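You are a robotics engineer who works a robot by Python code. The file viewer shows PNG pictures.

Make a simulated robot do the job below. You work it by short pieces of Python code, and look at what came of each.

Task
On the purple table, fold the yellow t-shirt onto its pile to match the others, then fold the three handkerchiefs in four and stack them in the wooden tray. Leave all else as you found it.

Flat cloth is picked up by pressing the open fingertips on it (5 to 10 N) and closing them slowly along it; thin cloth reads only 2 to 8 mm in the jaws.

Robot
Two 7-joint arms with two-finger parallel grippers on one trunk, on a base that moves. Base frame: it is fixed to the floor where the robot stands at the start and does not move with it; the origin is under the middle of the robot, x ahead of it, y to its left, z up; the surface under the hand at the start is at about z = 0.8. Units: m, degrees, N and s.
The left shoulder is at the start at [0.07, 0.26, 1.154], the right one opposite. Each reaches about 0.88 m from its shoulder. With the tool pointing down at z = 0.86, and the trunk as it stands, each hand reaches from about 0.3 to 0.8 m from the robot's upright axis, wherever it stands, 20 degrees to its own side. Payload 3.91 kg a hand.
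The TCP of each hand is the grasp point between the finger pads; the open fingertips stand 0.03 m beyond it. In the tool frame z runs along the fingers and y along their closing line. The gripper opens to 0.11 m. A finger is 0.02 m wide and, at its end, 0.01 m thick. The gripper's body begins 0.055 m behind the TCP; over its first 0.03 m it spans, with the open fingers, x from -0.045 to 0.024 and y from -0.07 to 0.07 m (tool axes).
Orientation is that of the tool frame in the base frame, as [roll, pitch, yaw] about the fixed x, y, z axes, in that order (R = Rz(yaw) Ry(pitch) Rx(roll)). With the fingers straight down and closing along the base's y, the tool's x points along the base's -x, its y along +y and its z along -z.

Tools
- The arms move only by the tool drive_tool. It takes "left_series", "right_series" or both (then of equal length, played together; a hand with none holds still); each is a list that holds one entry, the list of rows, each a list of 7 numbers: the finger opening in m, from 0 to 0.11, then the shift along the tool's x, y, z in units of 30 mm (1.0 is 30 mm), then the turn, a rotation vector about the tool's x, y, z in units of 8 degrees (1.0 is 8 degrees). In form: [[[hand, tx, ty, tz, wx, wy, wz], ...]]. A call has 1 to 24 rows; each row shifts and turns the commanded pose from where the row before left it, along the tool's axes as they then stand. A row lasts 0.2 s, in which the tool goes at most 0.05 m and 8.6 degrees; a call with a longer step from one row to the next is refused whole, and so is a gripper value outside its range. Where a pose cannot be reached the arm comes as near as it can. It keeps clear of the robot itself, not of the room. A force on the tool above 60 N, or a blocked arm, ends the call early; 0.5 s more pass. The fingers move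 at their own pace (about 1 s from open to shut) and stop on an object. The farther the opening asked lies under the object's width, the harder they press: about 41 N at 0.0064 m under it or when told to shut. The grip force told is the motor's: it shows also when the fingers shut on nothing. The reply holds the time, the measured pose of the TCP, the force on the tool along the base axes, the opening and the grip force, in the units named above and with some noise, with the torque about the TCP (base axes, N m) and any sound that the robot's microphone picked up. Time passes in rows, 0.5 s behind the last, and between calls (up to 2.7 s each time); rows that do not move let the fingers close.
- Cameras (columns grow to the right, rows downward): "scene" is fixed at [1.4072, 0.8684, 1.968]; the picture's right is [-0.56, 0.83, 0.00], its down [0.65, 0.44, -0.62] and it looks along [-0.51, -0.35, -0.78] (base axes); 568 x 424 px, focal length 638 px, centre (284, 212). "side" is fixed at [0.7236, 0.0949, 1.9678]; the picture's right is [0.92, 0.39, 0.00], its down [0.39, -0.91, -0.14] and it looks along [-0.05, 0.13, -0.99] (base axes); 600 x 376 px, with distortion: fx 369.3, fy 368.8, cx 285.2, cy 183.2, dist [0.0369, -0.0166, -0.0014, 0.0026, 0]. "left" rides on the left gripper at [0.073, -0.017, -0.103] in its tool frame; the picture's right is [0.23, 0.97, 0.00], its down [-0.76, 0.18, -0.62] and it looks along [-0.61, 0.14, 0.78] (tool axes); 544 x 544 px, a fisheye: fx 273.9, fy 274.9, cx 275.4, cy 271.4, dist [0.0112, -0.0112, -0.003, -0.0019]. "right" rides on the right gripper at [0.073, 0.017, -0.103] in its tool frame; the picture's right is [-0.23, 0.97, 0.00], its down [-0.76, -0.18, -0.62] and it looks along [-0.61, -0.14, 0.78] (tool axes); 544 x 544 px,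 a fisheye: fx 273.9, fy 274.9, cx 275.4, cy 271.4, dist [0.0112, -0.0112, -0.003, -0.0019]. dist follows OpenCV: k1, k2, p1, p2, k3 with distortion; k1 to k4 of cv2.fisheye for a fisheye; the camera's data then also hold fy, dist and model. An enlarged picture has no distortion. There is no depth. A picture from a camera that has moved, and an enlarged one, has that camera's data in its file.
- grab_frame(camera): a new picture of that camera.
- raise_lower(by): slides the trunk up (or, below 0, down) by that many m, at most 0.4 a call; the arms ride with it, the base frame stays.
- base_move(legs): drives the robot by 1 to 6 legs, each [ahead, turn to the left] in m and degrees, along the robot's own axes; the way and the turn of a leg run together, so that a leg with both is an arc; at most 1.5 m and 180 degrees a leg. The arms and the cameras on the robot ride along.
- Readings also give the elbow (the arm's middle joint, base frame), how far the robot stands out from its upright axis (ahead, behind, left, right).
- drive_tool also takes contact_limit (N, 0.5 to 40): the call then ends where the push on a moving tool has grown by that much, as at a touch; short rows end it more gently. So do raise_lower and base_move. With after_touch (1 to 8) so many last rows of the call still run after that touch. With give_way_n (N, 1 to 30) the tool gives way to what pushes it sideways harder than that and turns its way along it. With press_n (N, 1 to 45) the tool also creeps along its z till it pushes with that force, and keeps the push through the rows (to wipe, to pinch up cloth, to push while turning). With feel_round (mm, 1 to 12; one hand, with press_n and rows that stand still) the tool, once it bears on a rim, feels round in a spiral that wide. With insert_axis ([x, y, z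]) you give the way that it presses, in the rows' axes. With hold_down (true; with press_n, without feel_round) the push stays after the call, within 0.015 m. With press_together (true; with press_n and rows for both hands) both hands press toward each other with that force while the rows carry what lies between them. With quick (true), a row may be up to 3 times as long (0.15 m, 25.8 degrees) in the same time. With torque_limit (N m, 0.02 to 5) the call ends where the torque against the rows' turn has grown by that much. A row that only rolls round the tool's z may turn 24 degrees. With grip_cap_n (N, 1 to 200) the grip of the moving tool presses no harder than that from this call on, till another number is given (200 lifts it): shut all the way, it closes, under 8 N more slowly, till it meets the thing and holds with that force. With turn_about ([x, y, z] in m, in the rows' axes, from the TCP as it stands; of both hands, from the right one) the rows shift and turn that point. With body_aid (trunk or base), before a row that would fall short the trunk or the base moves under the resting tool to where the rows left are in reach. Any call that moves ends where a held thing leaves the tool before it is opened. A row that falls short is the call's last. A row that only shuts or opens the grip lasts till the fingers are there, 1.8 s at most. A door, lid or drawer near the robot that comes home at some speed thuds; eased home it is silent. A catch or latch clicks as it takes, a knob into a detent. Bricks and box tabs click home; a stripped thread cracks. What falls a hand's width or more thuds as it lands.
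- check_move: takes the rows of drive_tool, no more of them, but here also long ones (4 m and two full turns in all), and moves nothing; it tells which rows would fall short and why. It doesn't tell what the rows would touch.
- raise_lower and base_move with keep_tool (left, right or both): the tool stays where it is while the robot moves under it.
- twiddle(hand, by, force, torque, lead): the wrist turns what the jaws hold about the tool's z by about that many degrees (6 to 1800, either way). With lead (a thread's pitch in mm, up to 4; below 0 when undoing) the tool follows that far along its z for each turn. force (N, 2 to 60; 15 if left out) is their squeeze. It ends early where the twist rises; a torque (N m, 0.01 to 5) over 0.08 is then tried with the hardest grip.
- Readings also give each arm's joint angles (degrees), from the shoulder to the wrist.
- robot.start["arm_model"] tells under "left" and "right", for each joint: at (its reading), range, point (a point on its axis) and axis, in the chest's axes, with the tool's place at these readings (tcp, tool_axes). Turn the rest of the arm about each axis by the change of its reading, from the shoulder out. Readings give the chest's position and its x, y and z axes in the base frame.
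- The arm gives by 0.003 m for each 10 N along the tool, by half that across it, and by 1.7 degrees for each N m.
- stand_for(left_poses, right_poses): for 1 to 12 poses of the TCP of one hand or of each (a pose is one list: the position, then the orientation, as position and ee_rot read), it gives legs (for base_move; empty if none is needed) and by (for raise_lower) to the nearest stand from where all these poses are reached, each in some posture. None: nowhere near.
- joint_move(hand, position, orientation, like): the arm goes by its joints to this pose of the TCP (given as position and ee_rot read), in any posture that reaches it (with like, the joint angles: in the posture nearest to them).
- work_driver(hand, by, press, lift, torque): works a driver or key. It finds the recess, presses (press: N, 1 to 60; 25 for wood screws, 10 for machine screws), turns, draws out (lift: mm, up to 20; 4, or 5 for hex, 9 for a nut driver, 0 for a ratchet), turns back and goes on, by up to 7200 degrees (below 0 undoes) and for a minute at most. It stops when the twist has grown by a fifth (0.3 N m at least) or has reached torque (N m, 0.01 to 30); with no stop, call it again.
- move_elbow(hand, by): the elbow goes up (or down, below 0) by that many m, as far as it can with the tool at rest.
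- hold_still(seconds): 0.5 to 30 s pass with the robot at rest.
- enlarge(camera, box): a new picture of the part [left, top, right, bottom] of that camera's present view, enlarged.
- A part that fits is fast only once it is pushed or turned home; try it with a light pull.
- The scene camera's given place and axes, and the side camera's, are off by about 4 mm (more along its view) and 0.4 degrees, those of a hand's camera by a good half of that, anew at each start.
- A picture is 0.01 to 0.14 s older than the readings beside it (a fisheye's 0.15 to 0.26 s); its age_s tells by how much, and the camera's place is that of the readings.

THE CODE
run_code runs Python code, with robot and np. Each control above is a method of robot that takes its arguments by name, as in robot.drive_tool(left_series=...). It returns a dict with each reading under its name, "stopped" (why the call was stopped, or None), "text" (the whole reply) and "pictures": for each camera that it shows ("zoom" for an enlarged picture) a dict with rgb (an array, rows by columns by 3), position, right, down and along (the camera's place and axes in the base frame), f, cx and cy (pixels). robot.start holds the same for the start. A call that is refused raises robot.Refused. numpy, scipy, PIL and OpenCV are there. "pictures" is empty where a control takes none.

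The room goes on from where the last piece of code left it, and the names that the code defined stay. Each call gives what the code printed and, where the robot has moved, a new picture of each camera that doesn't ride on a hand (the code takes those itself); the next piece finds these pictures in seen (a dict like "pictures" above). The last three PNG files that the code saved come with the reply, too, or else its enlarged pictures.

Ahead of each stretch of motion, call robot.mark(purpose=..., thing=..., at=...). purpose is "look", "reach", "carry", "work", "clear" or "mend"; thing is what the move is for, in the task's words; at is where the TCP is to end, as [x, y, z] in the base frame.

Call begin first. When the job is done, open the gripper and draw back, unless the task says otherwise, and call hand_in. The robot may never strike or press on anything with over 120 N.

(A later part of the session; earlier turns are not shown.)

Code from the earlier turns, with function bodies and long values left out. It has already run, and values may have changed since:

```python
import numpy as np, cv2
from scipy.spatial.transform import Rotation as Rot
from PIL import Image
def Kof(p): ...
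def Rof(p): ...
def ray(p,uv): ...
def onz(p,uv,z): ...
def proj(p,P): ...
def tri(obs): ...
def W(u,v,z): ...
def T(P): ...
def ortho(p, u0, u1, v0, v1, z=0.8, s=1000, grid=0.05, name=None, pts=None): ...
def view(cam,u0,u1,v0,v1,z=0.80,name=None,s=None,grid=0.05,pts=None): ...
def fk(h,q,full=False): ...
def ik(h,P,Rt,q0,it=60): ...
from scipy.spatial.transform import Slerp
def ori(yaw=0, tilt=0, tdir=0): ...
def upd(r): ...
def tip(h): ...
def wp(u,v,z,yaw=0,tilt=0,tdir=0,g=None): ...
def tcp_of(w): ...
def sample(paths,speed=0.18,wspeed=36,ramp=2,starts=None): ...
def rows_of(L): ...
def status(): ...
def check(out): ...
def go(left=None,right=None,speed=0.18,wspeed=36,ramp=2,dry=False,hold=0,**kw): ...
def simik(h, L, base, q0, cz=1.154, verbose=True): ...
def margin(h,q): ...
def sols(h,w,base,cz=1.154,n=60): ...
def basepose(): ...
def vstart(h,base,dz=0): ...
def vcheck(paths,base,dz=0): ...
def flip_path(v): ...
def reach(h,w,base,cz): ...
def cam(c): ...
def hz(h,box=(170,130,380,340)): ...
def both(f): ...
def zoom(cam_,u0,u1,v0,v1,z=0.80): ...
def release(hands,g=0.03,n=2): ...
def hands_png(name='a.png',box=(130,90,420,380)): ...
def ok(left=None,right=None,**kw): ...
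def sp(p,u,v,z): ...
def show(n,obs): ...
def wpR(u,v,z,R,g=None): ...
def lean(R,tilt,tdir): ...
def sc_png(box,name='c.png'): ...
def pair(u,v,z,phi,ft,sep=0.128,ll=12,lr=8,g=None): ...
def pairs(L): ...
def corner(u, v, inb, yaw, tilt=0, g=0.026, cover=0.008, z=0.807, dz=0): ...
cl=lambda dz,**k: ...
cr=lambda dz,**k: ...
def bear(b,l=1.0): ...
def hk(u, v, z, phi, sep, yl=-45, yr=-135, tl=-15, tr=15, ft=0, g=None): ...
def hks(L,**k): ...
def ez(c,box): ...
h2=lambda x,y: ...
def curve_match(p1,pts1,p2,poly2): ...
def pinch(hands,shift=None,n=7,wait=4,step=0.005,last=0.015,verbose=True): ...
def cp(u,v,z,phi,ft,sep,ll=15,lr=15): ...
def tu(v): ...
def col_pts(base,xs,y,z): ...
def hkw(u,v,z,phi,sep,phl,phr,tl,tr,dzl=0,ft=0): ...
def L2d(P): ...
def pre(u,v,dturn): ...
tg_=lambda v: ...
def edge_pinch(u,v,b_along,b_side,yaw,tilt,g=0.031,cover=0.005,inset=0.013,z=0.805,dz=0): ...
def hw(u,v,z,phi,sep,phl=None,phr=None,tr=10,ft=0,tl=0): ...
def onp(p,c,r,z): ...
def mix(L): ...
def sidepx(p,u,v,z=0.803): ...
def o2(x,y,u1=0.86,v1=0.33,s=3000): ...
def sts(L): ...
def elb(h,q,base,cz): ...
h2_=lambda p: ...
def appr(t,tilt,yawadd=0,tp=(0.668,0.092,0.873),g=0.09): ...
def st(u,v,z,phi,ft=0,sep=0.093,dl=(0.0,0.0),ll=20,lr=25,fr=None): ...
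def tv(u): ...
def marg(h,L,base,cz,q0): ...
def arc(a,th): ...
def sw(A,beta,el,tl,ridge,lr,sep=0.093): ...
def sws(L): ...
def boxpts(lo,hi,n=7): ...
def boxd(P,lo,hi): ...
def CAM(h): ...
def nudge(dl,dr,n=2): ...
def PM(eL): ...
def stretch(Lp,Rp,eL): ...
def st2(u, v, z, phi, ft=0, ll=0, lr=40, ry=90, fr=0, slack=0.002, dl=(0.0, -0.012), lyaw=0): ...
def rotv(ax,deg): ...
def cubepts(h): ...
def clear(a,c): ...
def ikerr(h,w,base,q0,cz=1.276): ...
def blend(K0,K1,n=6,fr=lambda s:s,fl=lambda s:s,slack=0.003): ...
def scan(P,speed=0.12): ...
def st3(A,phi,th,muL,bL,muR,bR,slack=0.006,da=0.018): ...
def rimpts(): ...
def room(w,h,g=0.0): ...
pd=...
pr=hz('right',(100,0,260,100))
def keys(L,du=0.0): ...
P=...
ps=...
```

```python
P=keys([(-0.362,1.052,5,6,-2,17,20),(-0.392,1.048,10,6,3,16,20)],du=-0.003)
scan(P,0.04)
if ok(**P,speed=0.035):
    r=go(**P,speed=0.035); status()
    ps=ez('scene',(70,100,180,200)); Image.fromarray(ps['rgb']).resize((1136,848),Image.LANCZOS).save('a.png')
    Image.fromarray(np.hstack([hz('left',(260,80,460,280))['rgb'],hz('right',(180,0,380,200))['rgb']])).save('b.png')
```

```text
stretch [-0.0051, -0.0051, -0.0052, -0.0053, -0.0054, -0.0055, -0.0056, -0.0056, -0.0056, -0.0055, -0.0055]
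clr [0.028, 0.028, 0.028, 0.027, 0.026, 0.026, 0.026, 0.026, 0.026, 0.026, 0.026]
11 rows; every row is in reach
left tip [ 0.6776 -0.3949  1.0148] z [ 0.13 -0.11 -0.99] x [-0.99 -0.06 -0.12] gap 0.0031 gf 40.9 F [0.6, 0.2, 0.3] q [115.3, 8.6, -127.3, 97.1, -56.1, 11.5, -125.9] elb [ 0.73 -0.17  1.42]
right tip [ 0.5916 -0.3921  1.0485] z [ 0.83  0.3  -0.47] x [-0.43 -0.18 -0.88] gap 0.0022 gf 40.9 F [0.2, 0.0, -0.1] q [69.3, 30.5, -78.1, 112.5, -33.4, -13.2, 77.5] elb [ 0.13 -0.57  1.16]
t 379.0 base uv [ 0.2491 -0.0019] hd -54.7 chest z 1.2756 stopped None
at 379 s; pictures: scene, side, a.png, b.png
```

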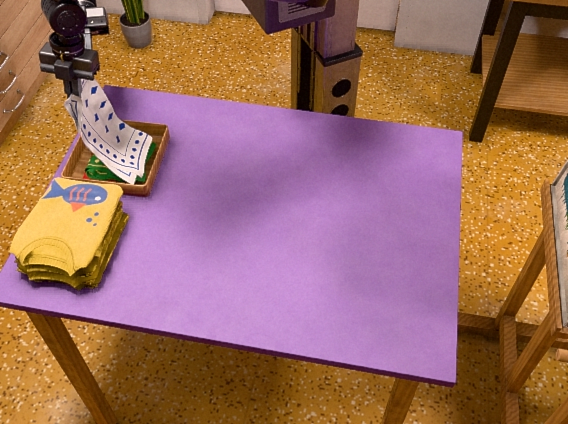

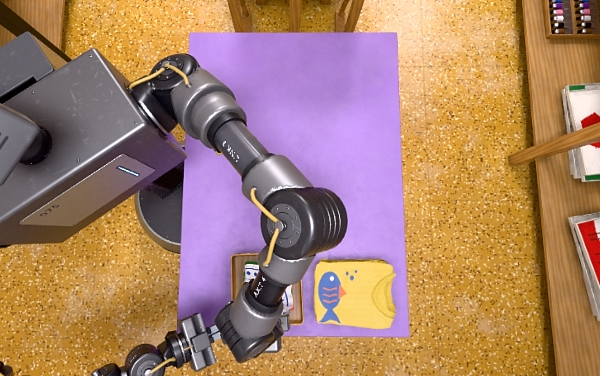

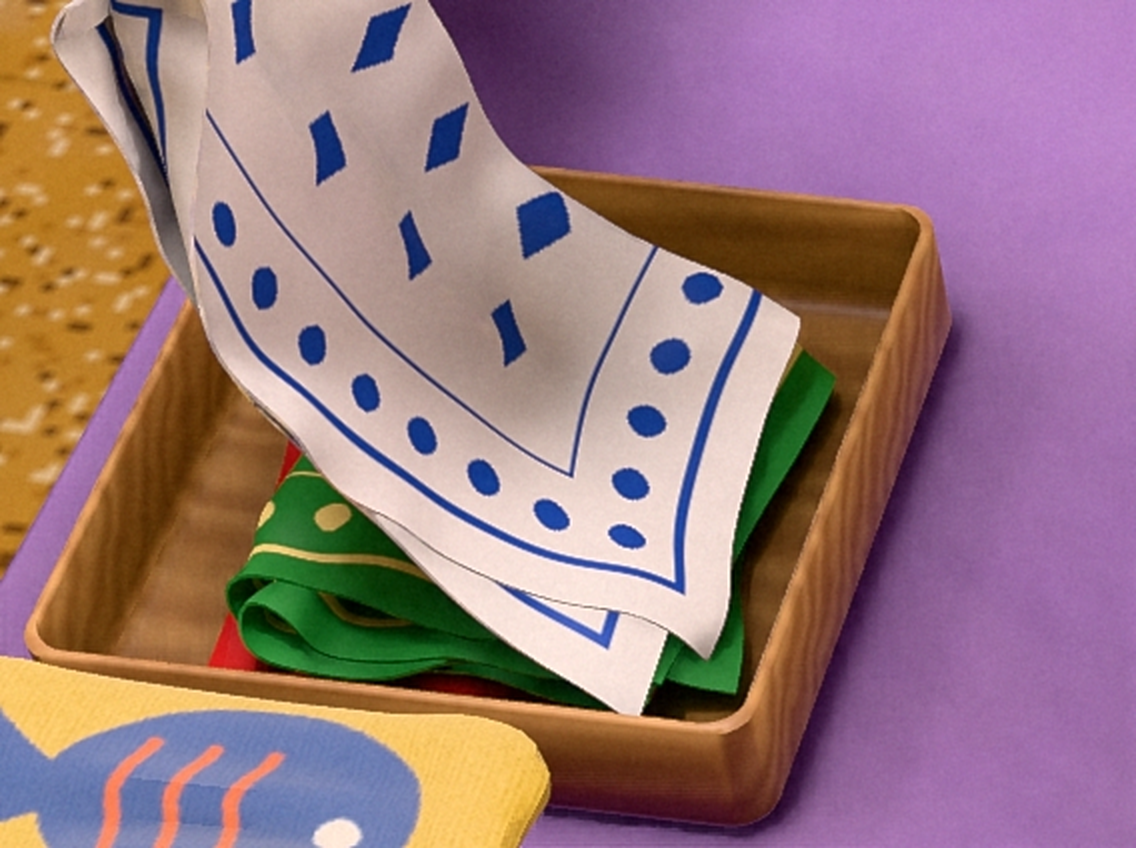

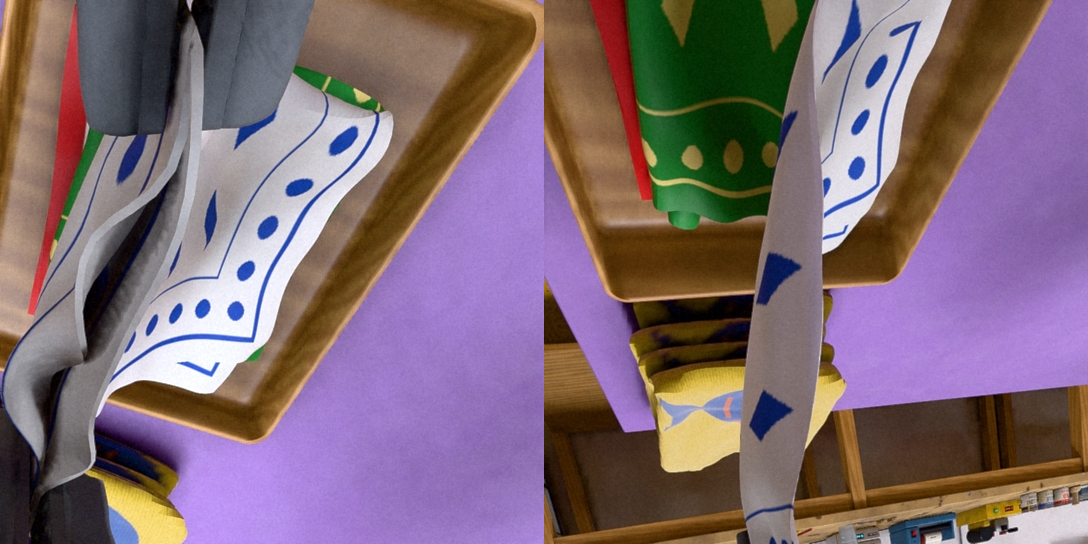

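```python
pl=hz('left',(260,80,460,280))
for n,a,c in [('upper line corner',(682,590),(255,342)),('lower line corner',(607,646),(214,376)),('dot1',(627,536),(236,311)),('dot3',(646,420),(268,226)),('dot5',(701,288),(343,140)),('inner',(572,475),(219,278))]:
    X,er=tri([(ps,h2_(a)),(pl,c)]); print(n,T(X).round(3),er)
for q in [(709,658),(640,715),(745,500),(799,318)]: print(q,T(onz(ps,h2_(q),0.833)[0]).round(3))
ortho(pl,0.53,0.77,-0.47,-0.22,0.833,3000,0.02,'a.png');
```

```text
upper line corner [ 0.688 -0.277  0.826] [0.0004, 0.0004]
lower line corner [ 0.715 -0.289  0.829] [0.0004, 0.0004]
dot1 [ 0.675 -0.298  0.83 ] [0.0, 0.0]
dot3 [ 0.631 -0.307  0.832] [0.0003, 0.0003]
dot5 [ 0.591 -0.301  0.847] [0.0006, 0.0006]
inner [ 0.66  -0.318  0.836] [0.0002, 0.0002]
(709, 658) [ 0.717 -0.258  0.833]
(640, 715) [ 0.741 -0.27   0.833]
(745, 500) [ 0.658 -0.268  0.833]
(799, 318) [ 0.584 -0.276  0.833]
at 379 s; pictures: a.png
```

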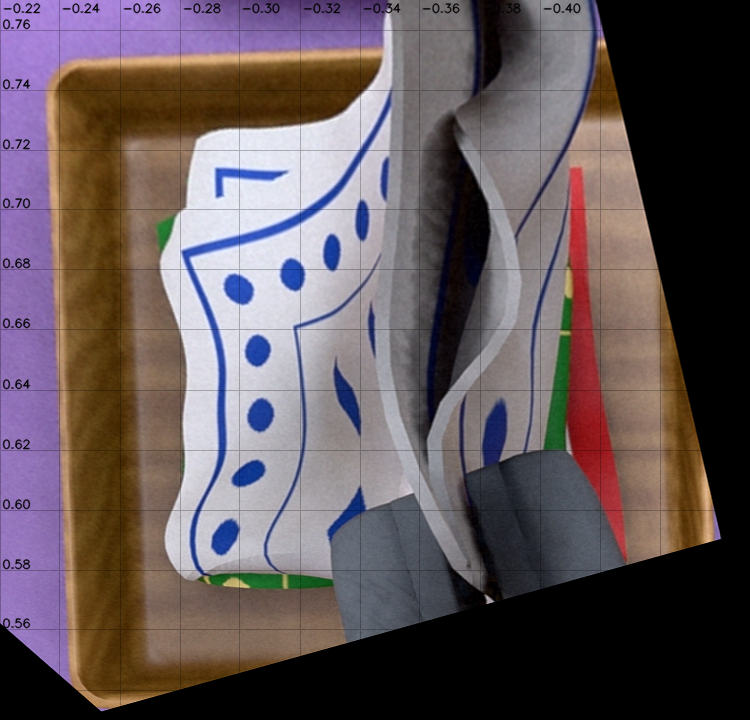

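```python
KD=[(-0.415,1.0,5,6,0,16,20),(-0.432,0.96,0,6,0,15,18),(-0.395,0.94,15,6,14,12,15),(-0.338,0.905,45,6,48,7,17),(-0.300,0.870,65,4,62,5,27)]
P=keys(KD,du=0.0); scan(P,0.06)
print([('%.3f %.3f'%(room(a,'left'),room(c,'right'))) for a,c in zip(P['left'],P['right'])])
okk=ok(**P,speed=0.06)
```

```text
stretch [-0.0064, -0.0063, -0.0061, -0.0059, -0.0057, -0.0056, -0.0055, -0.0055, -0.0055, -0.0055, -0.0055, -0.0055, -0.0055, -0.0055, -0.0054, -0.0054, -0.0054, -0.0054, -0.0055, -0.0055, -0.0056, -0.0057, -0.0056, -0.0056, -0.0055, -0.0055]
clr [0.024, 0.025, 0.025, 0.026, 0.026, 0.027, 0.027, 0.028, 0.028, 0.028, 0.029, 0.029, 0.028, 0.025, 0.021, 0.016, 0.012, 0.009, 0.009, 0.02, 0.025, 0.025, 0.025, 0.023, 0.023, 0.022]
['0.117 0.145', '0.079 0.103', '0.067 0.089', '0.068 0.048', '0.063 0.017']
25 rows; every row is in reach
at 379 s; pictures: scene, side
```

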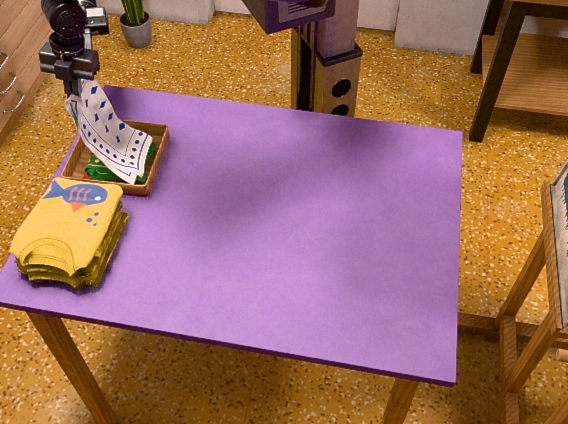

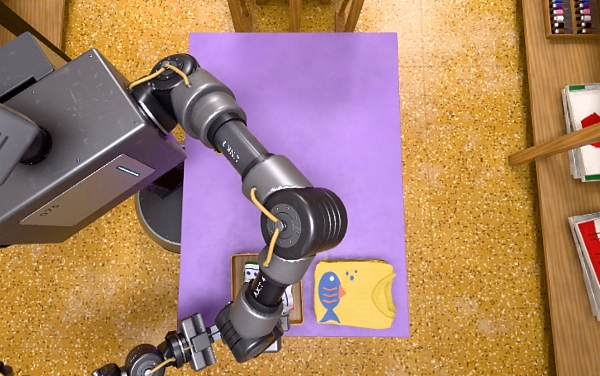

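```python
KD=[(-0.415,1.0,5,6,0,16,20),(-0.432,0.96,0,6,0,15,18),(-0.395,0.94,15,8,16,10,12),(-0.368,0.925,29,8,33,6,12),(-0.338,0.905,45,6,49,6,17),(-0.300,0.870,65,4,62,5,27)]
P=keys(KD,du=0.0); scan(P,0.06)
if ok(**P,speed=0.06):
    r=go(**P,speed=0.06); status()
    ps=ez('scene',(60,100,180,200)); Image.fromarray(ps['rgb']).resize((1136,848),Image.LANCZOS).save('a.png')
    hands_png('b.png',(60,20,460,420))
    pd=ez('side',(215,235,325,335)); Image.fromarray(pd['rgb']).resize((1200,752),Image.LANCZOS).save('c.png')
```

```text
stretch [-0.0064, -0.0063, -0.0061, -0.0059, -0.0057, -0.0056, -0.0055, -0.0055, -0.0055, -0.0055, -0.0054, -0.0054, -0.0055, -0.0055, -0.0055, -0.0056, -0.0055, -0.0055, -0.0055, -0.0055, -0.0054, -0.0053, -0.0053, -0.0054, -0.0054, -0.0055]
clr [0.024, 0.025, 0.025, 0.026, 0.026, 0.027, 0.027, 0.028, 0.028, 0.028, 0.03, 0.032, 0.032, 0.031, 0.029, 0.026, 0.023, 0.019, 0.019, 0.024, 0.026, 0.026, 0.026, 0.024, 0.023, 0.022]
25 rows; every row is in reach
left tip [ 0.6673 -0.3244  0.856 ] z [ 0.07 -0.05 -1.  ] x [-0.98 -0.18 -0.06] gap 0.0031 gf 40.7 F [-2.3, 1.0, -0.3] q [94.4, 14.7, -125.7, 99.9, -56.5, -6.0, -121.5] elb [ 0.77 -0.17  1.29]
right tip [ 0.5904 -0.2999  0.8701] z [ 0.86  0.02 -0.5 ] x [-0.22 -0.89 -0.41] gap 0.0022 gf 41.1 F [3.0, -1.2, 0.6] q [46.1, 19.9, -96.2, 110.2, 5.7, -44.7, -8.2] elb [ 0.15 -0.48  1.02]
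t 385.0 base uv [ 0.2491 -0.0019] hd -54.7 chest z 1.2753 stopped None
at 385 s; pictures: scene, side, a.png, b.png, c.png
```

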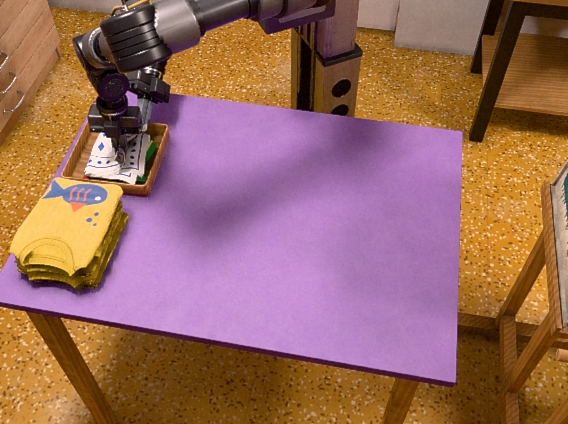

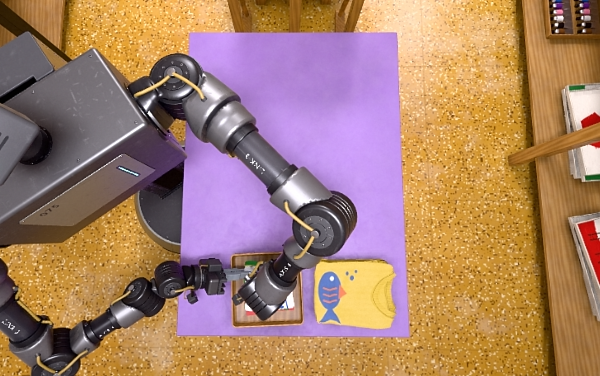

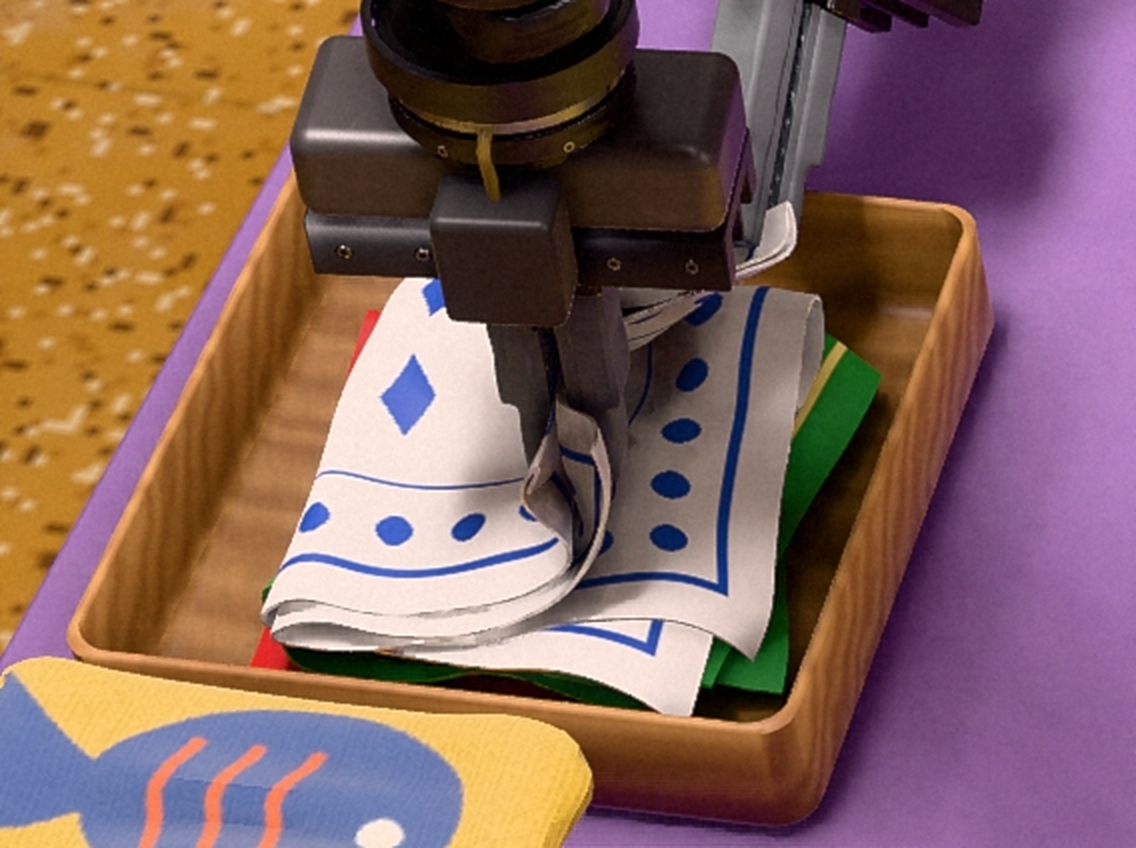

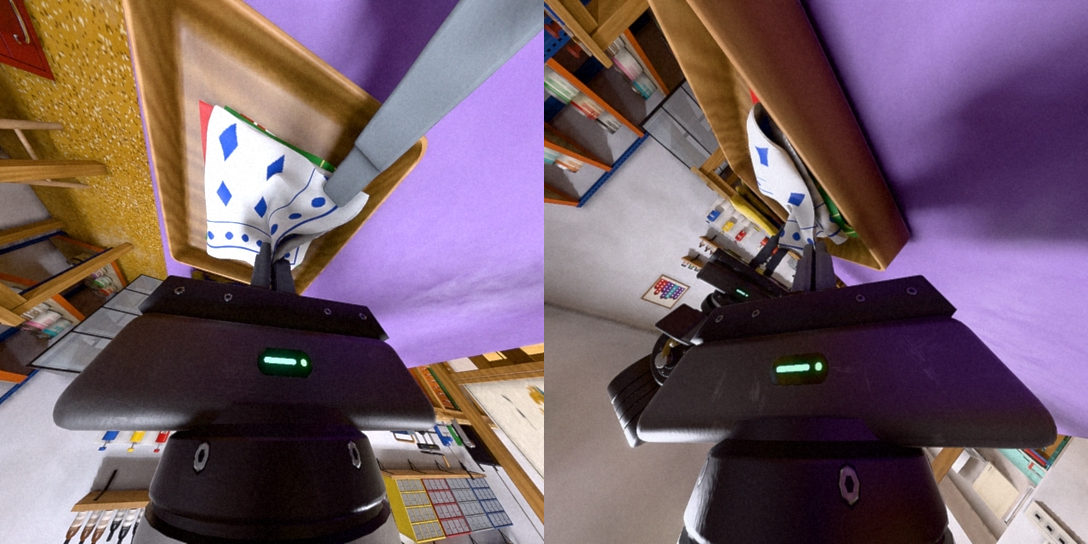

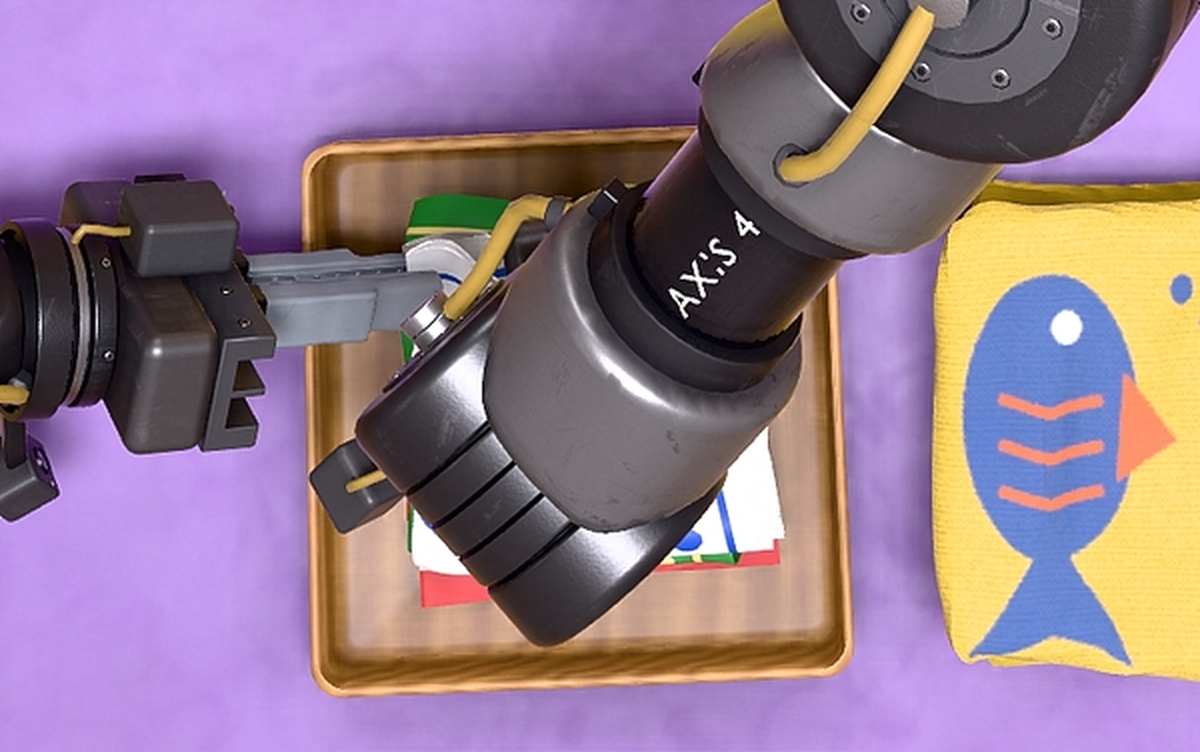

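```python
pL,RL0=tip('left'); pR,RR0=tip('right')
RL1=lean(RL0,27,-87.5); zr=RR0[:,2]
P=dict(left=[wpR(*(pL+[0.001,0.001,-0.003]),lean(RL0,6,-87.5)),wpR(0.671,-0.321,0.848,RL1)],right=[wpR(*(pR-zr*0.03+[0,0,0.003]),RR0,0.018),wpR(*(pR-zr*0.09+[0,0,0.03]),lean(RR0,-10,0),0.03)])
scan(P,0.06); print(room(wpR(*pR,RR0),'right',0.018),room(P['left'][-1],'left',0.022))
if ok(**P,speed=0.07):
    robot.mark(purpose='clear',thing='white handkerchief',at=[float(x) for x in W(0.50,-0.30,0.96)])
    r=nudge(np.array([-0.0015,0,0]),np.array([0.0015,0,0]),1) if False else None
    release(['right'],0.018,1)
    r=go(**P,speed=0.07); status()
    ps=ez('scene',(70,115,175,200)); Image.fromarray(ps['rgb']).resize((1136,848),Image.LANCZOS).save('a.png')
    hands_png('b.png',(150,90,400,340))
```

```text
stretch [-0.0069, -0.005, -0.0007, 0.0065, 0.0142, 0.022, 0.0305, 0.0398, 0.0505, 0.0613, 0.072, 0.0791, 0.0826]
clr [0.022, 0.023, 0.023, 0.024, 0.027, 0.032, 0.04, 0.04, 0.037, 0.036, 0.036, 0.037, 0.037]
0.009837605224238537 0.03095037527385908
10 rows; every row is in reach
left tip [ 0.6714 -0.3207  0.8479] z [ 0.1  -0.49 -0.87] x [-0.98 -0.2   0.  ] gap 0.0031 gf 40.9 F [0.6, 0.1, 0.3] q [86.7, 30.3, -125.7, 116.7, -35.3, -42.4, -133.5] elb [ 0.83 -0.08  1.24]
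right tip [ 0.513  -0.3008  0.9461] z [ 0.76  0.01 -0.64] x [-0.29 -0.89 -0.36] gap 0.0291 gf 0.1 F [0.3, 0.2, -0.3] q [68.4, 22.2, -99.1, 132.4, -36.2, -59.2, 44.4] elb [ 0.18 -0.55  1.14]
t 388.1 base uv [ 0.2491 -0.0019] hd -54.7 chest z 1.2748 stopped None
at 388 s; pictures: scene, side, a.png, b.png
```

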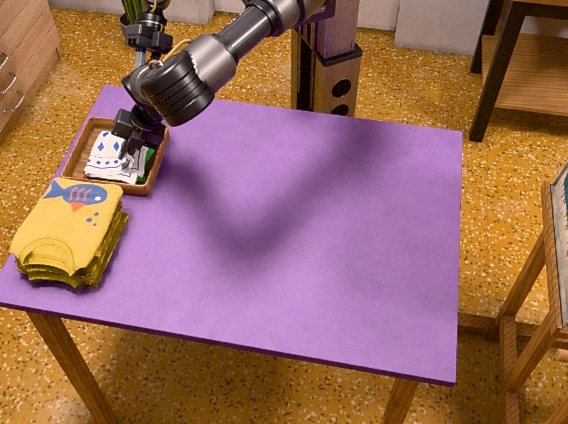

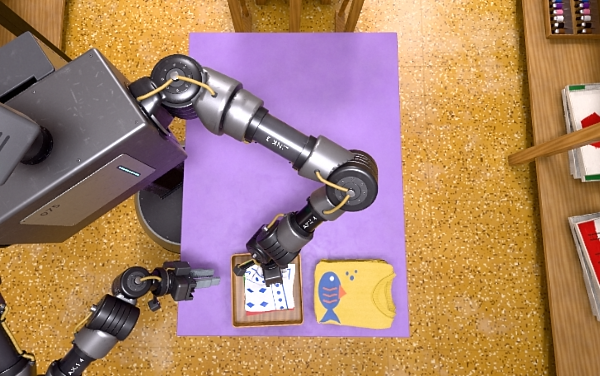

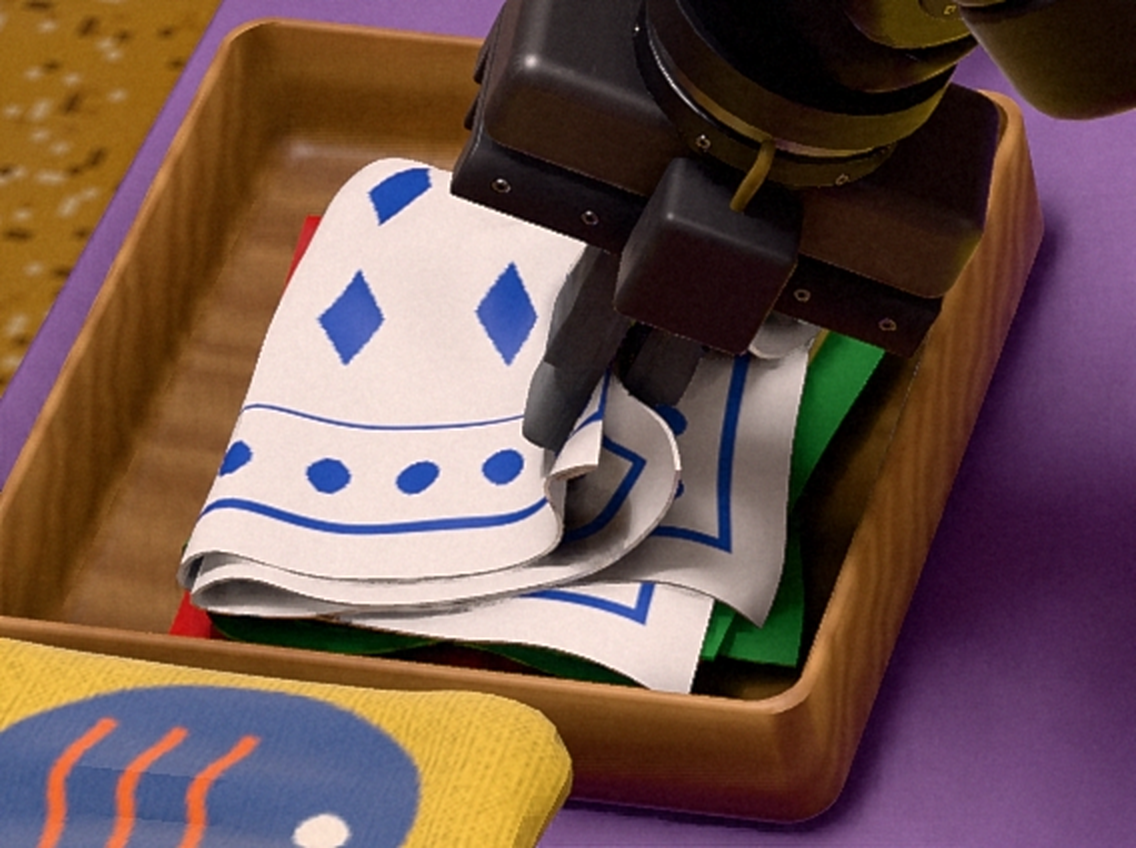

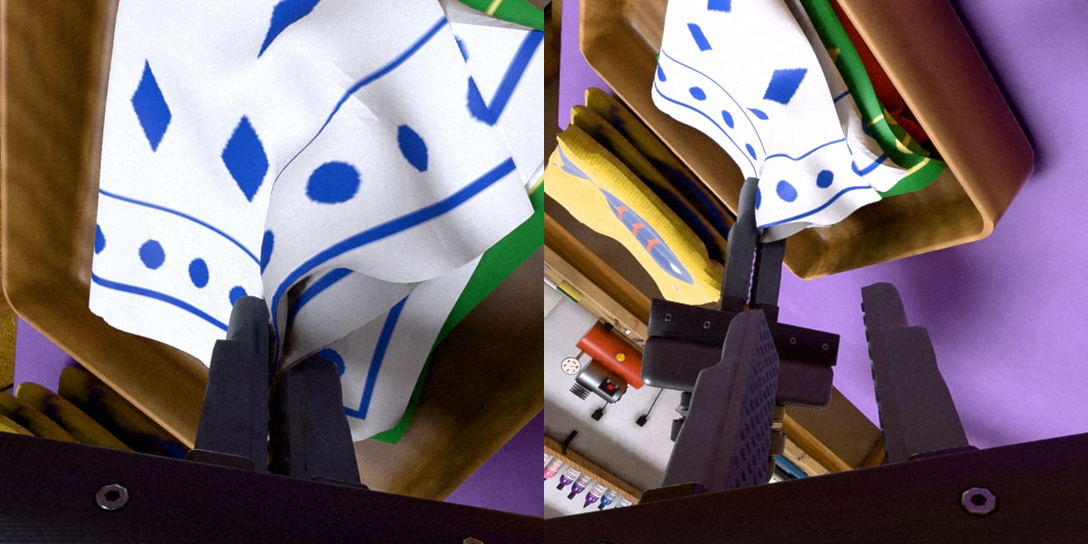

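```python
pL,RL1=tip('left')
L=[wpR(0.672,-0.317,0.851,RL1,0.02),wpR(0.675,-0.295,0.862,RL1,0.02),wpR(0.677,-0.263,0.888,RL1,0.02),wpR(0.675,-0.205,0.95,lean(RL1,-10,-87.5),0.04)]
print([round(room(w,'left',0.02),3) for w in L])
if ok(left=L,speed=0.07):
    robot.mark(purpose='clear',thing='white handkerchief',at=[float(x) for x in W(0.675,-0.195,0.98)])
    r=release(['left'],0.015,1)
    r=go(left=L,speed=0.07); status()
    ps=ez('scene',(70,115,175,200)); Image.fromarray(ps['rgb']).resize((1136,848),Image.LANCZOS).save('a.png')
    Image.fromarray(np.hstack([hz('left',(40,110,280,350))['rgb'],hz('right',(150,40,400,290))['rgb']])).save('b.png')
    pd=view('side',0.53,0.77,-0.47,-0.22,z=0.838,name='c.png',s=3500,grid=0.02)
```

```text
[np.float64(0.03), np.float64(0.023), np.float64(0.032), np.float64(0.108)]
14 rows; every row is in reach
left tip [ 0.6753 -0.2046  0.9499] z [ 0.09 -0.34 -0.94] x [-0.98 -0.2  -0.02] gap 0.04 gf 0.1 F [0.0, -0.2, 0.0] q [105.5, 36.9, -127.2, 141.3, -56.8, -32.4, -109.4] elb [ 0.85 -0.04  1.34]
right tip [ 0.513  -0.3011  0.9453] z [ 0.76  0.01 -0.65] x [-0.29 -0.89 -0.36] gap 0.0291 gf 0.0 F [0.3, 0.2, -0.3] q [67.9, 22.3, -99.0, 132.0, -35.7, -59.1, 43.6] elb [ 0.18 -0.55  1.14]
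t 392.1 base uv [ 0.2491 -0.0019] hd -54.7 chest z 1.2763 stopped None
at 392 s; pictures: scene, side, a.png, b.png, c.png
```

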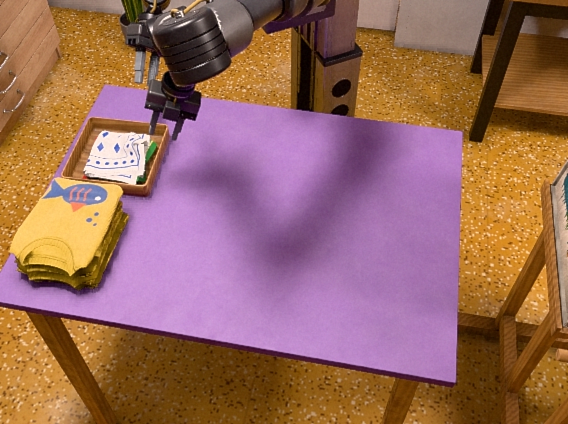

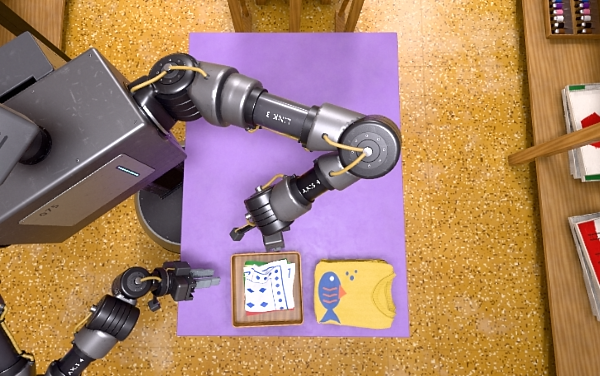

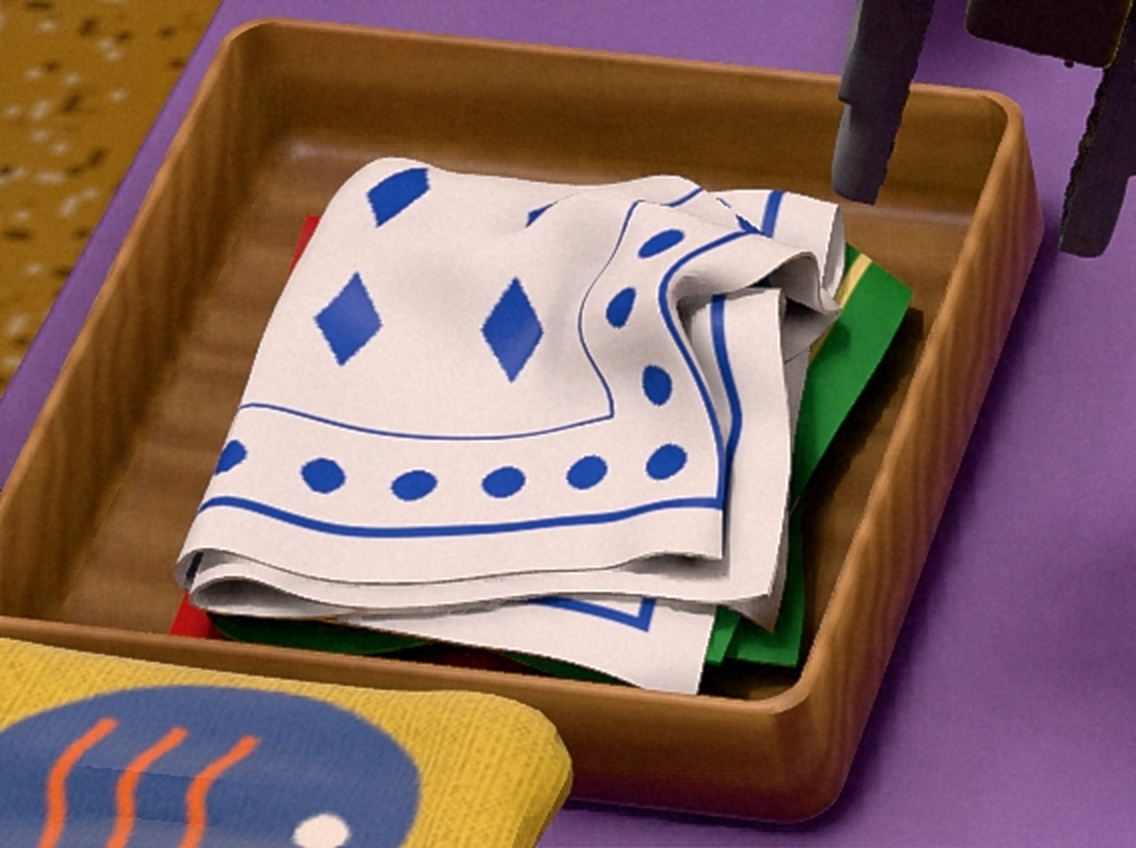

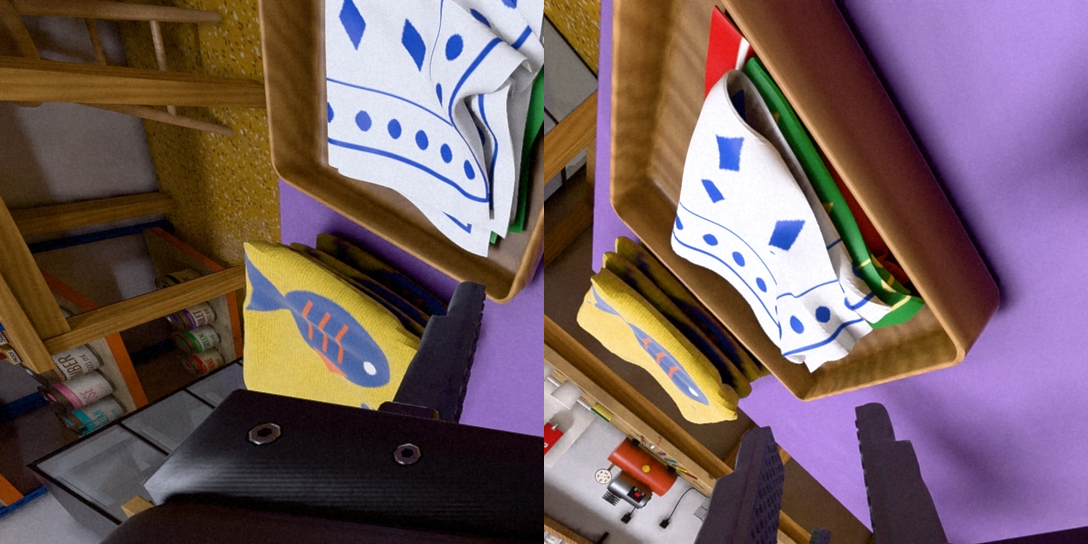

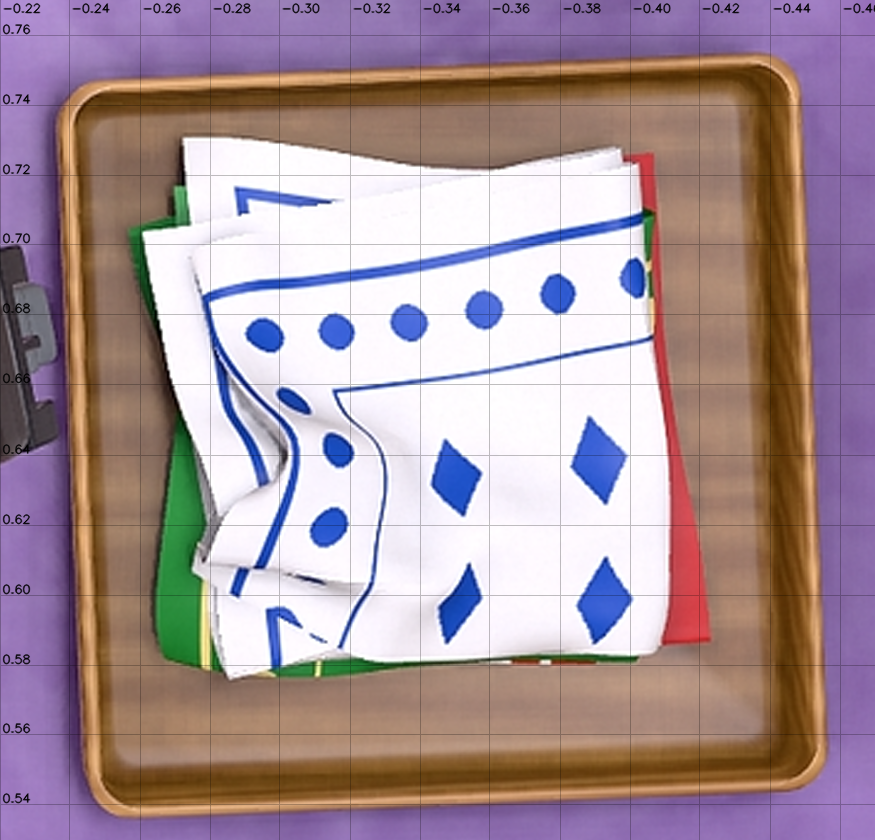

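```python
def sp_(x,y): return proj(pd,W(0.77-y/3500,-0.22-x/3500,0.838))[0]
for n,a,c in [('dot1',(666,461),(264,335)),('dot2',(657,385),(293,400)),('dot3',(621,306),(338,450)),('dot4',(660,243),(329,527)),('s2',(587,472),(336,331)),('s4',(414,485),(484,310)),('s5',(323,475),(558,294)),('dia',(513,330),(456,477)),('dia2',(349,318),(598,460)),('dia3',(400,195),(604,600)),('inner',(611,416),(335,391)),('A',(838,310),(197,545)),("A'",(838,205),(229,679))]:
    X,er=tri([(ps,h2_(a)),(pd,sp_(*c))]); print(n,T(X).round(3),er)
pl=hz('left',(150,60,330,240)); pr=hz('right',(235,140,335,240))
Image.fromarray(pl['rgb']).resize((900,900),Image.LANCZOS).save('a.png'); Image.fromarray(pr['rgb']).resize((900,900),Image.LANCZOS).save('b.png')
Image.fromarray(ez('scene',(120,128,162,162))['rgb']).resize((1136,848),Image.LANCZOS).save('c.png')
```

```text
dot1 [ 0.674 -0.296  0.837] [0.0, 0.0]
dot2 [ 0.656 -0.303  0.843] [0.0, 0.0]
dot3 [ 0.642 -0.315  0.854] [0.0001, 0.0001]
dot4 [ 0.621 -0.312  0.855] [0.0002, 0.0002]
s2 [ 0.675 -0.317  0.83 ] [0.0, 0.0]
s4 [ 0.681 -0.361  0.822] [0.0, 0.0]
s5 [ 0.686 -0.381  0.826] [0.0, 0.0]
dia [ 0.633 -0.352  0.829] [0.0001, 0.0001]
dia2 [ 0.638 -0.392  0.831] [0.0001, 0.0001]
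dia3 [ 0.598 -0.393  0.834] [0.0001, 0.0001]
inner [ 0.658 -0.317  0.832] [0.0, 0.0]
A [ 0.613 -0.275  0.831] [0.0016, 0.0016]
A' [ 0.575 -0.287  0.829] [0.0002, 0.0002]
at 392 s; pictures: a.png, b.png, c.png
```

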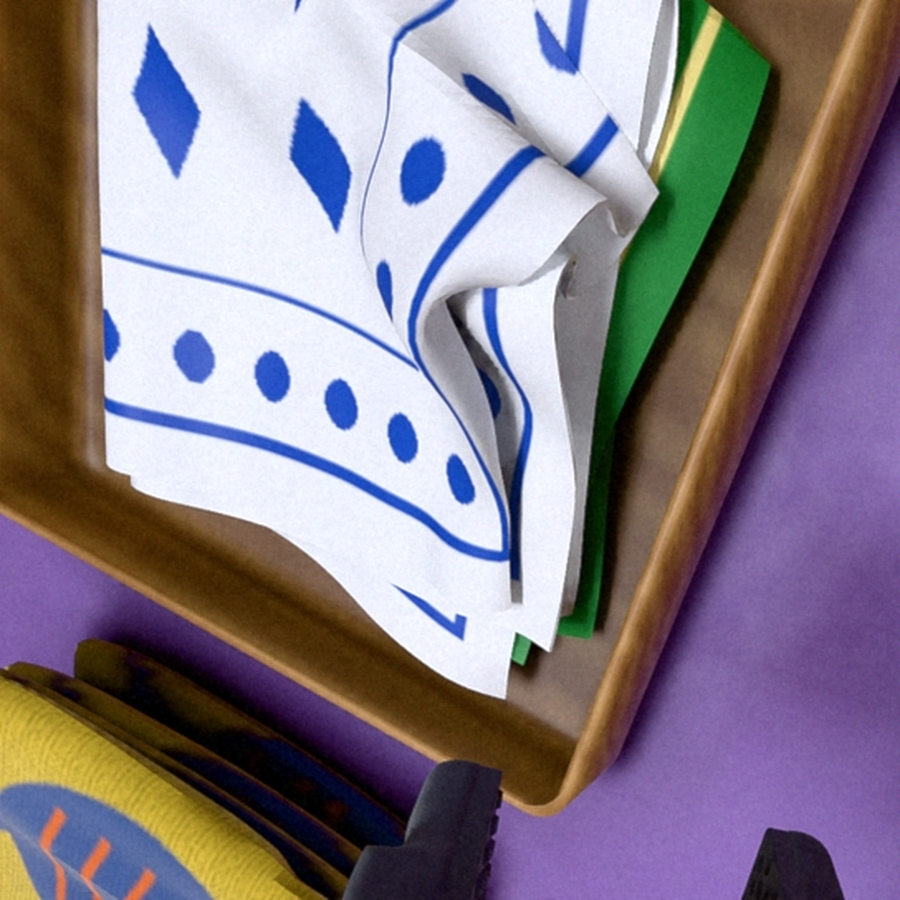

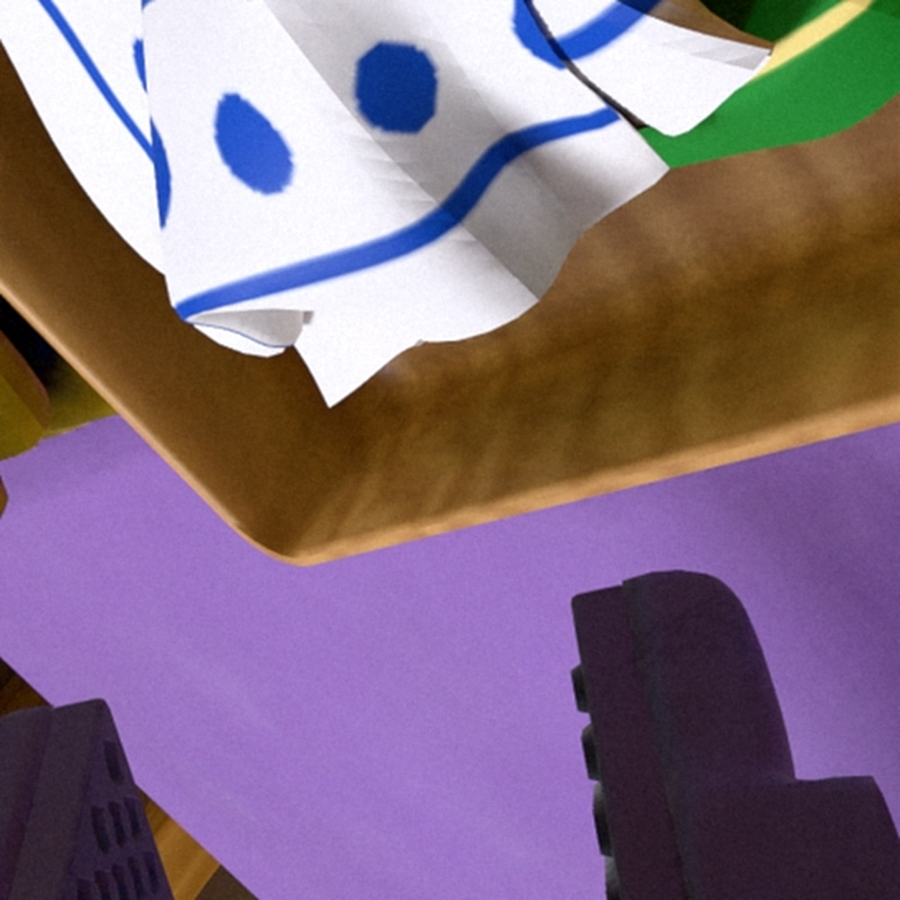

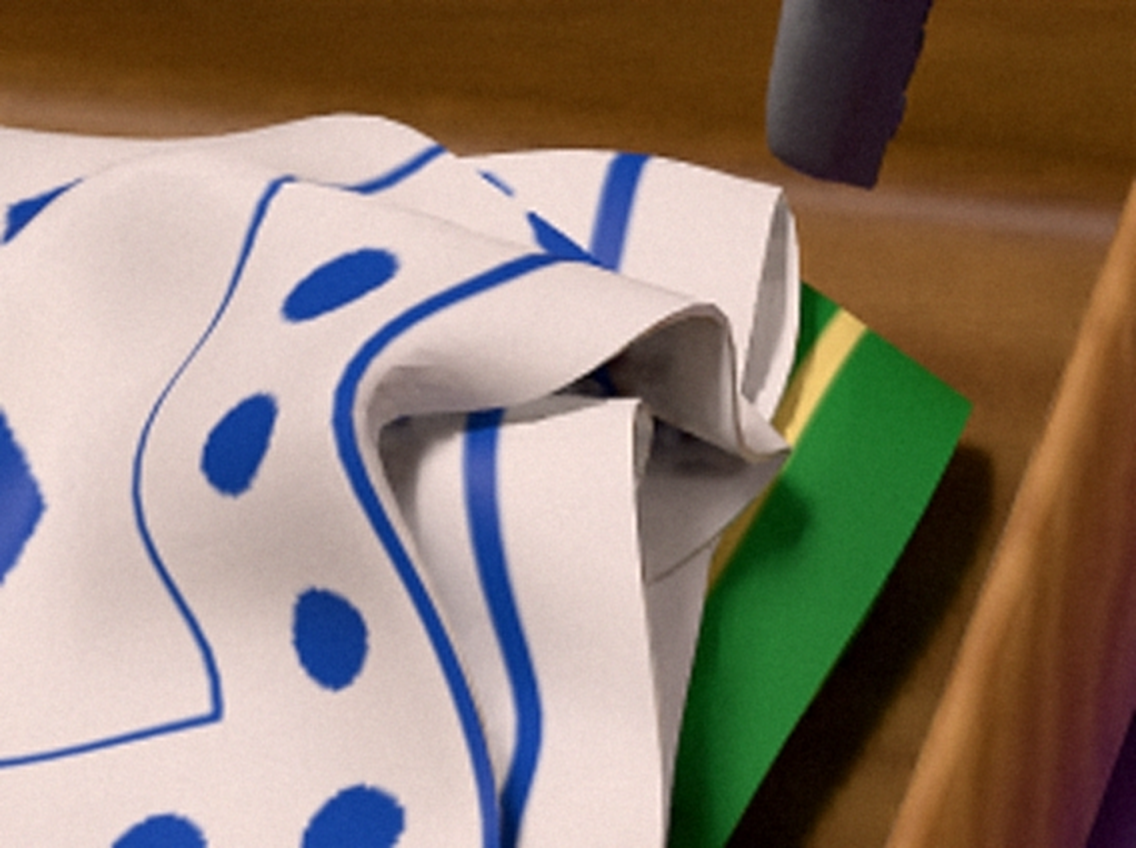

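```python
pL,RL1=tip('left'); pR,RR1=tip('right')
RS=ori(92.5)
Rm=Slerp([0,1],Rot.from_matrix([RL1,RS]))(0.6).as_matrix()
RRf=lean(ori(-180-87.5+10),25,-10)
RRm=Slerp([0,1],Rot.from_matrix([RR1,RRf]))([0.5,0.85]).as_matrix()
P=dict(left=[wpR(0.645,-0.27,0.925,Rm,0.015),wpR(0.617,-0.302,0.885,RS,0.0),wpR(0.617,-0.303,0.863,RS,0.0)],
       right=[wpR(0.47,-0.34,0.99,RRm[0],0.05),wpR(0.445,-0.375,1.02,RRm[1],0.07),wpR(0.44,-0.385,1.025,RRf,0.08)])
out=sample(P,0.12); print([round(float(clear(a,c)),3) for a,c in zip(out['left'],out['right'])])
print(ok(**P,speed=0.12))
```

```text
[0.112, 0.107, 0.098, 0.085, 0.075, 0.073, 0.082, 0.094, 0.087, 0.082, 0.082, 0.084, 0.083, 0.09, 0.095, 0.097]
15 rows; every row is in reach
True
at 392 s; pictures: scene, side
```

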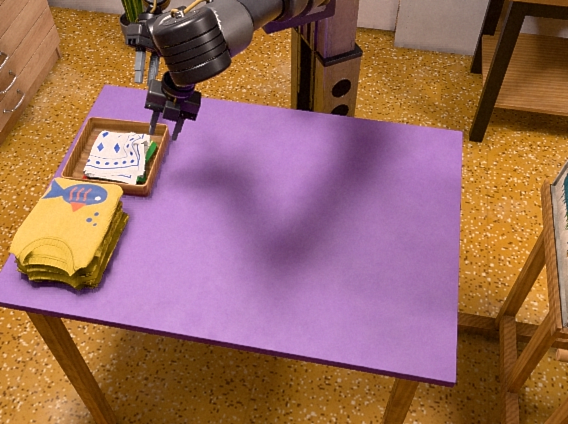

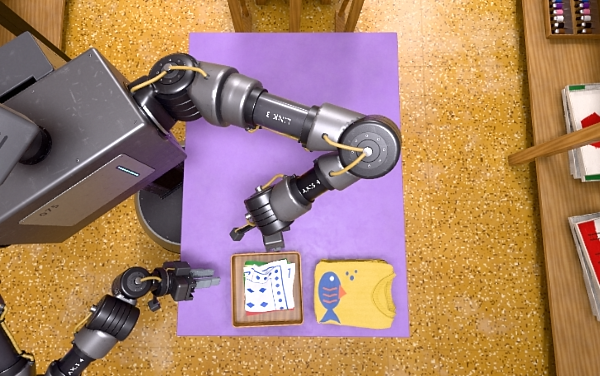

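```python
robot.mark(purpose='work',thing='white handkerchief',at=[float(x) for x in W(0.638,-0.303,0.866)])
P['left'][1]=wpR(0.621,-0.302,0.89,RS,0.0); P['left'][2]=wpR(0.621,-0.303,0.868,RS,0.0)
r=go(**P,speed=0.12)
if not r['stopped']:
    r=go(left=[wpR(0.627,-0.303,0.853,RS),wpR(0.638,-0.303,0.836,RS)],speed=0.025,ramp=1)
status()
ps=ez('scene',(70,115,175,200)); Image.fromarray(ps['rgb']).resize((1136,848),Image.LANCZOS).save('a.png')
pl=hz('left',(140,110,410,380)); Image.fromarray(pl['rgb']).resize((900,900),Image.LANCZOS).save('b.png')
```

```text
left tip [ 0.6383 -0.3028  0.8359] z [ 0.  0. -1.] x [ 0.05 -1.   -0.  ] gap 0.0 gf 5.6 F [0.2, -0.1, 0.3] q [91.1, 14.9, -124.6, 101.3, -56.2, -5.2, -38.3] elb [ 0.77 -0.17  1.26]
right tip [ 0.4408 -0.3861  1.0254] z [ 0.42 -0.07 -0.91] x [ 0.18 -0.97  0.16] gap 0.0798 gf 0.1 F [0.3, 0.1, -0.4] q [105.4, 20.0, -104.2, 136.4, -64.7, -19.6, 46.8] elb [ 0.2  -0.56  1.36]
t 397.7 base uv [ 0.2491 -0.0019] hd -54.7 chest z 1.2754 stopped None
at 398 s; pictures: scene, side, a.png, b.png
```

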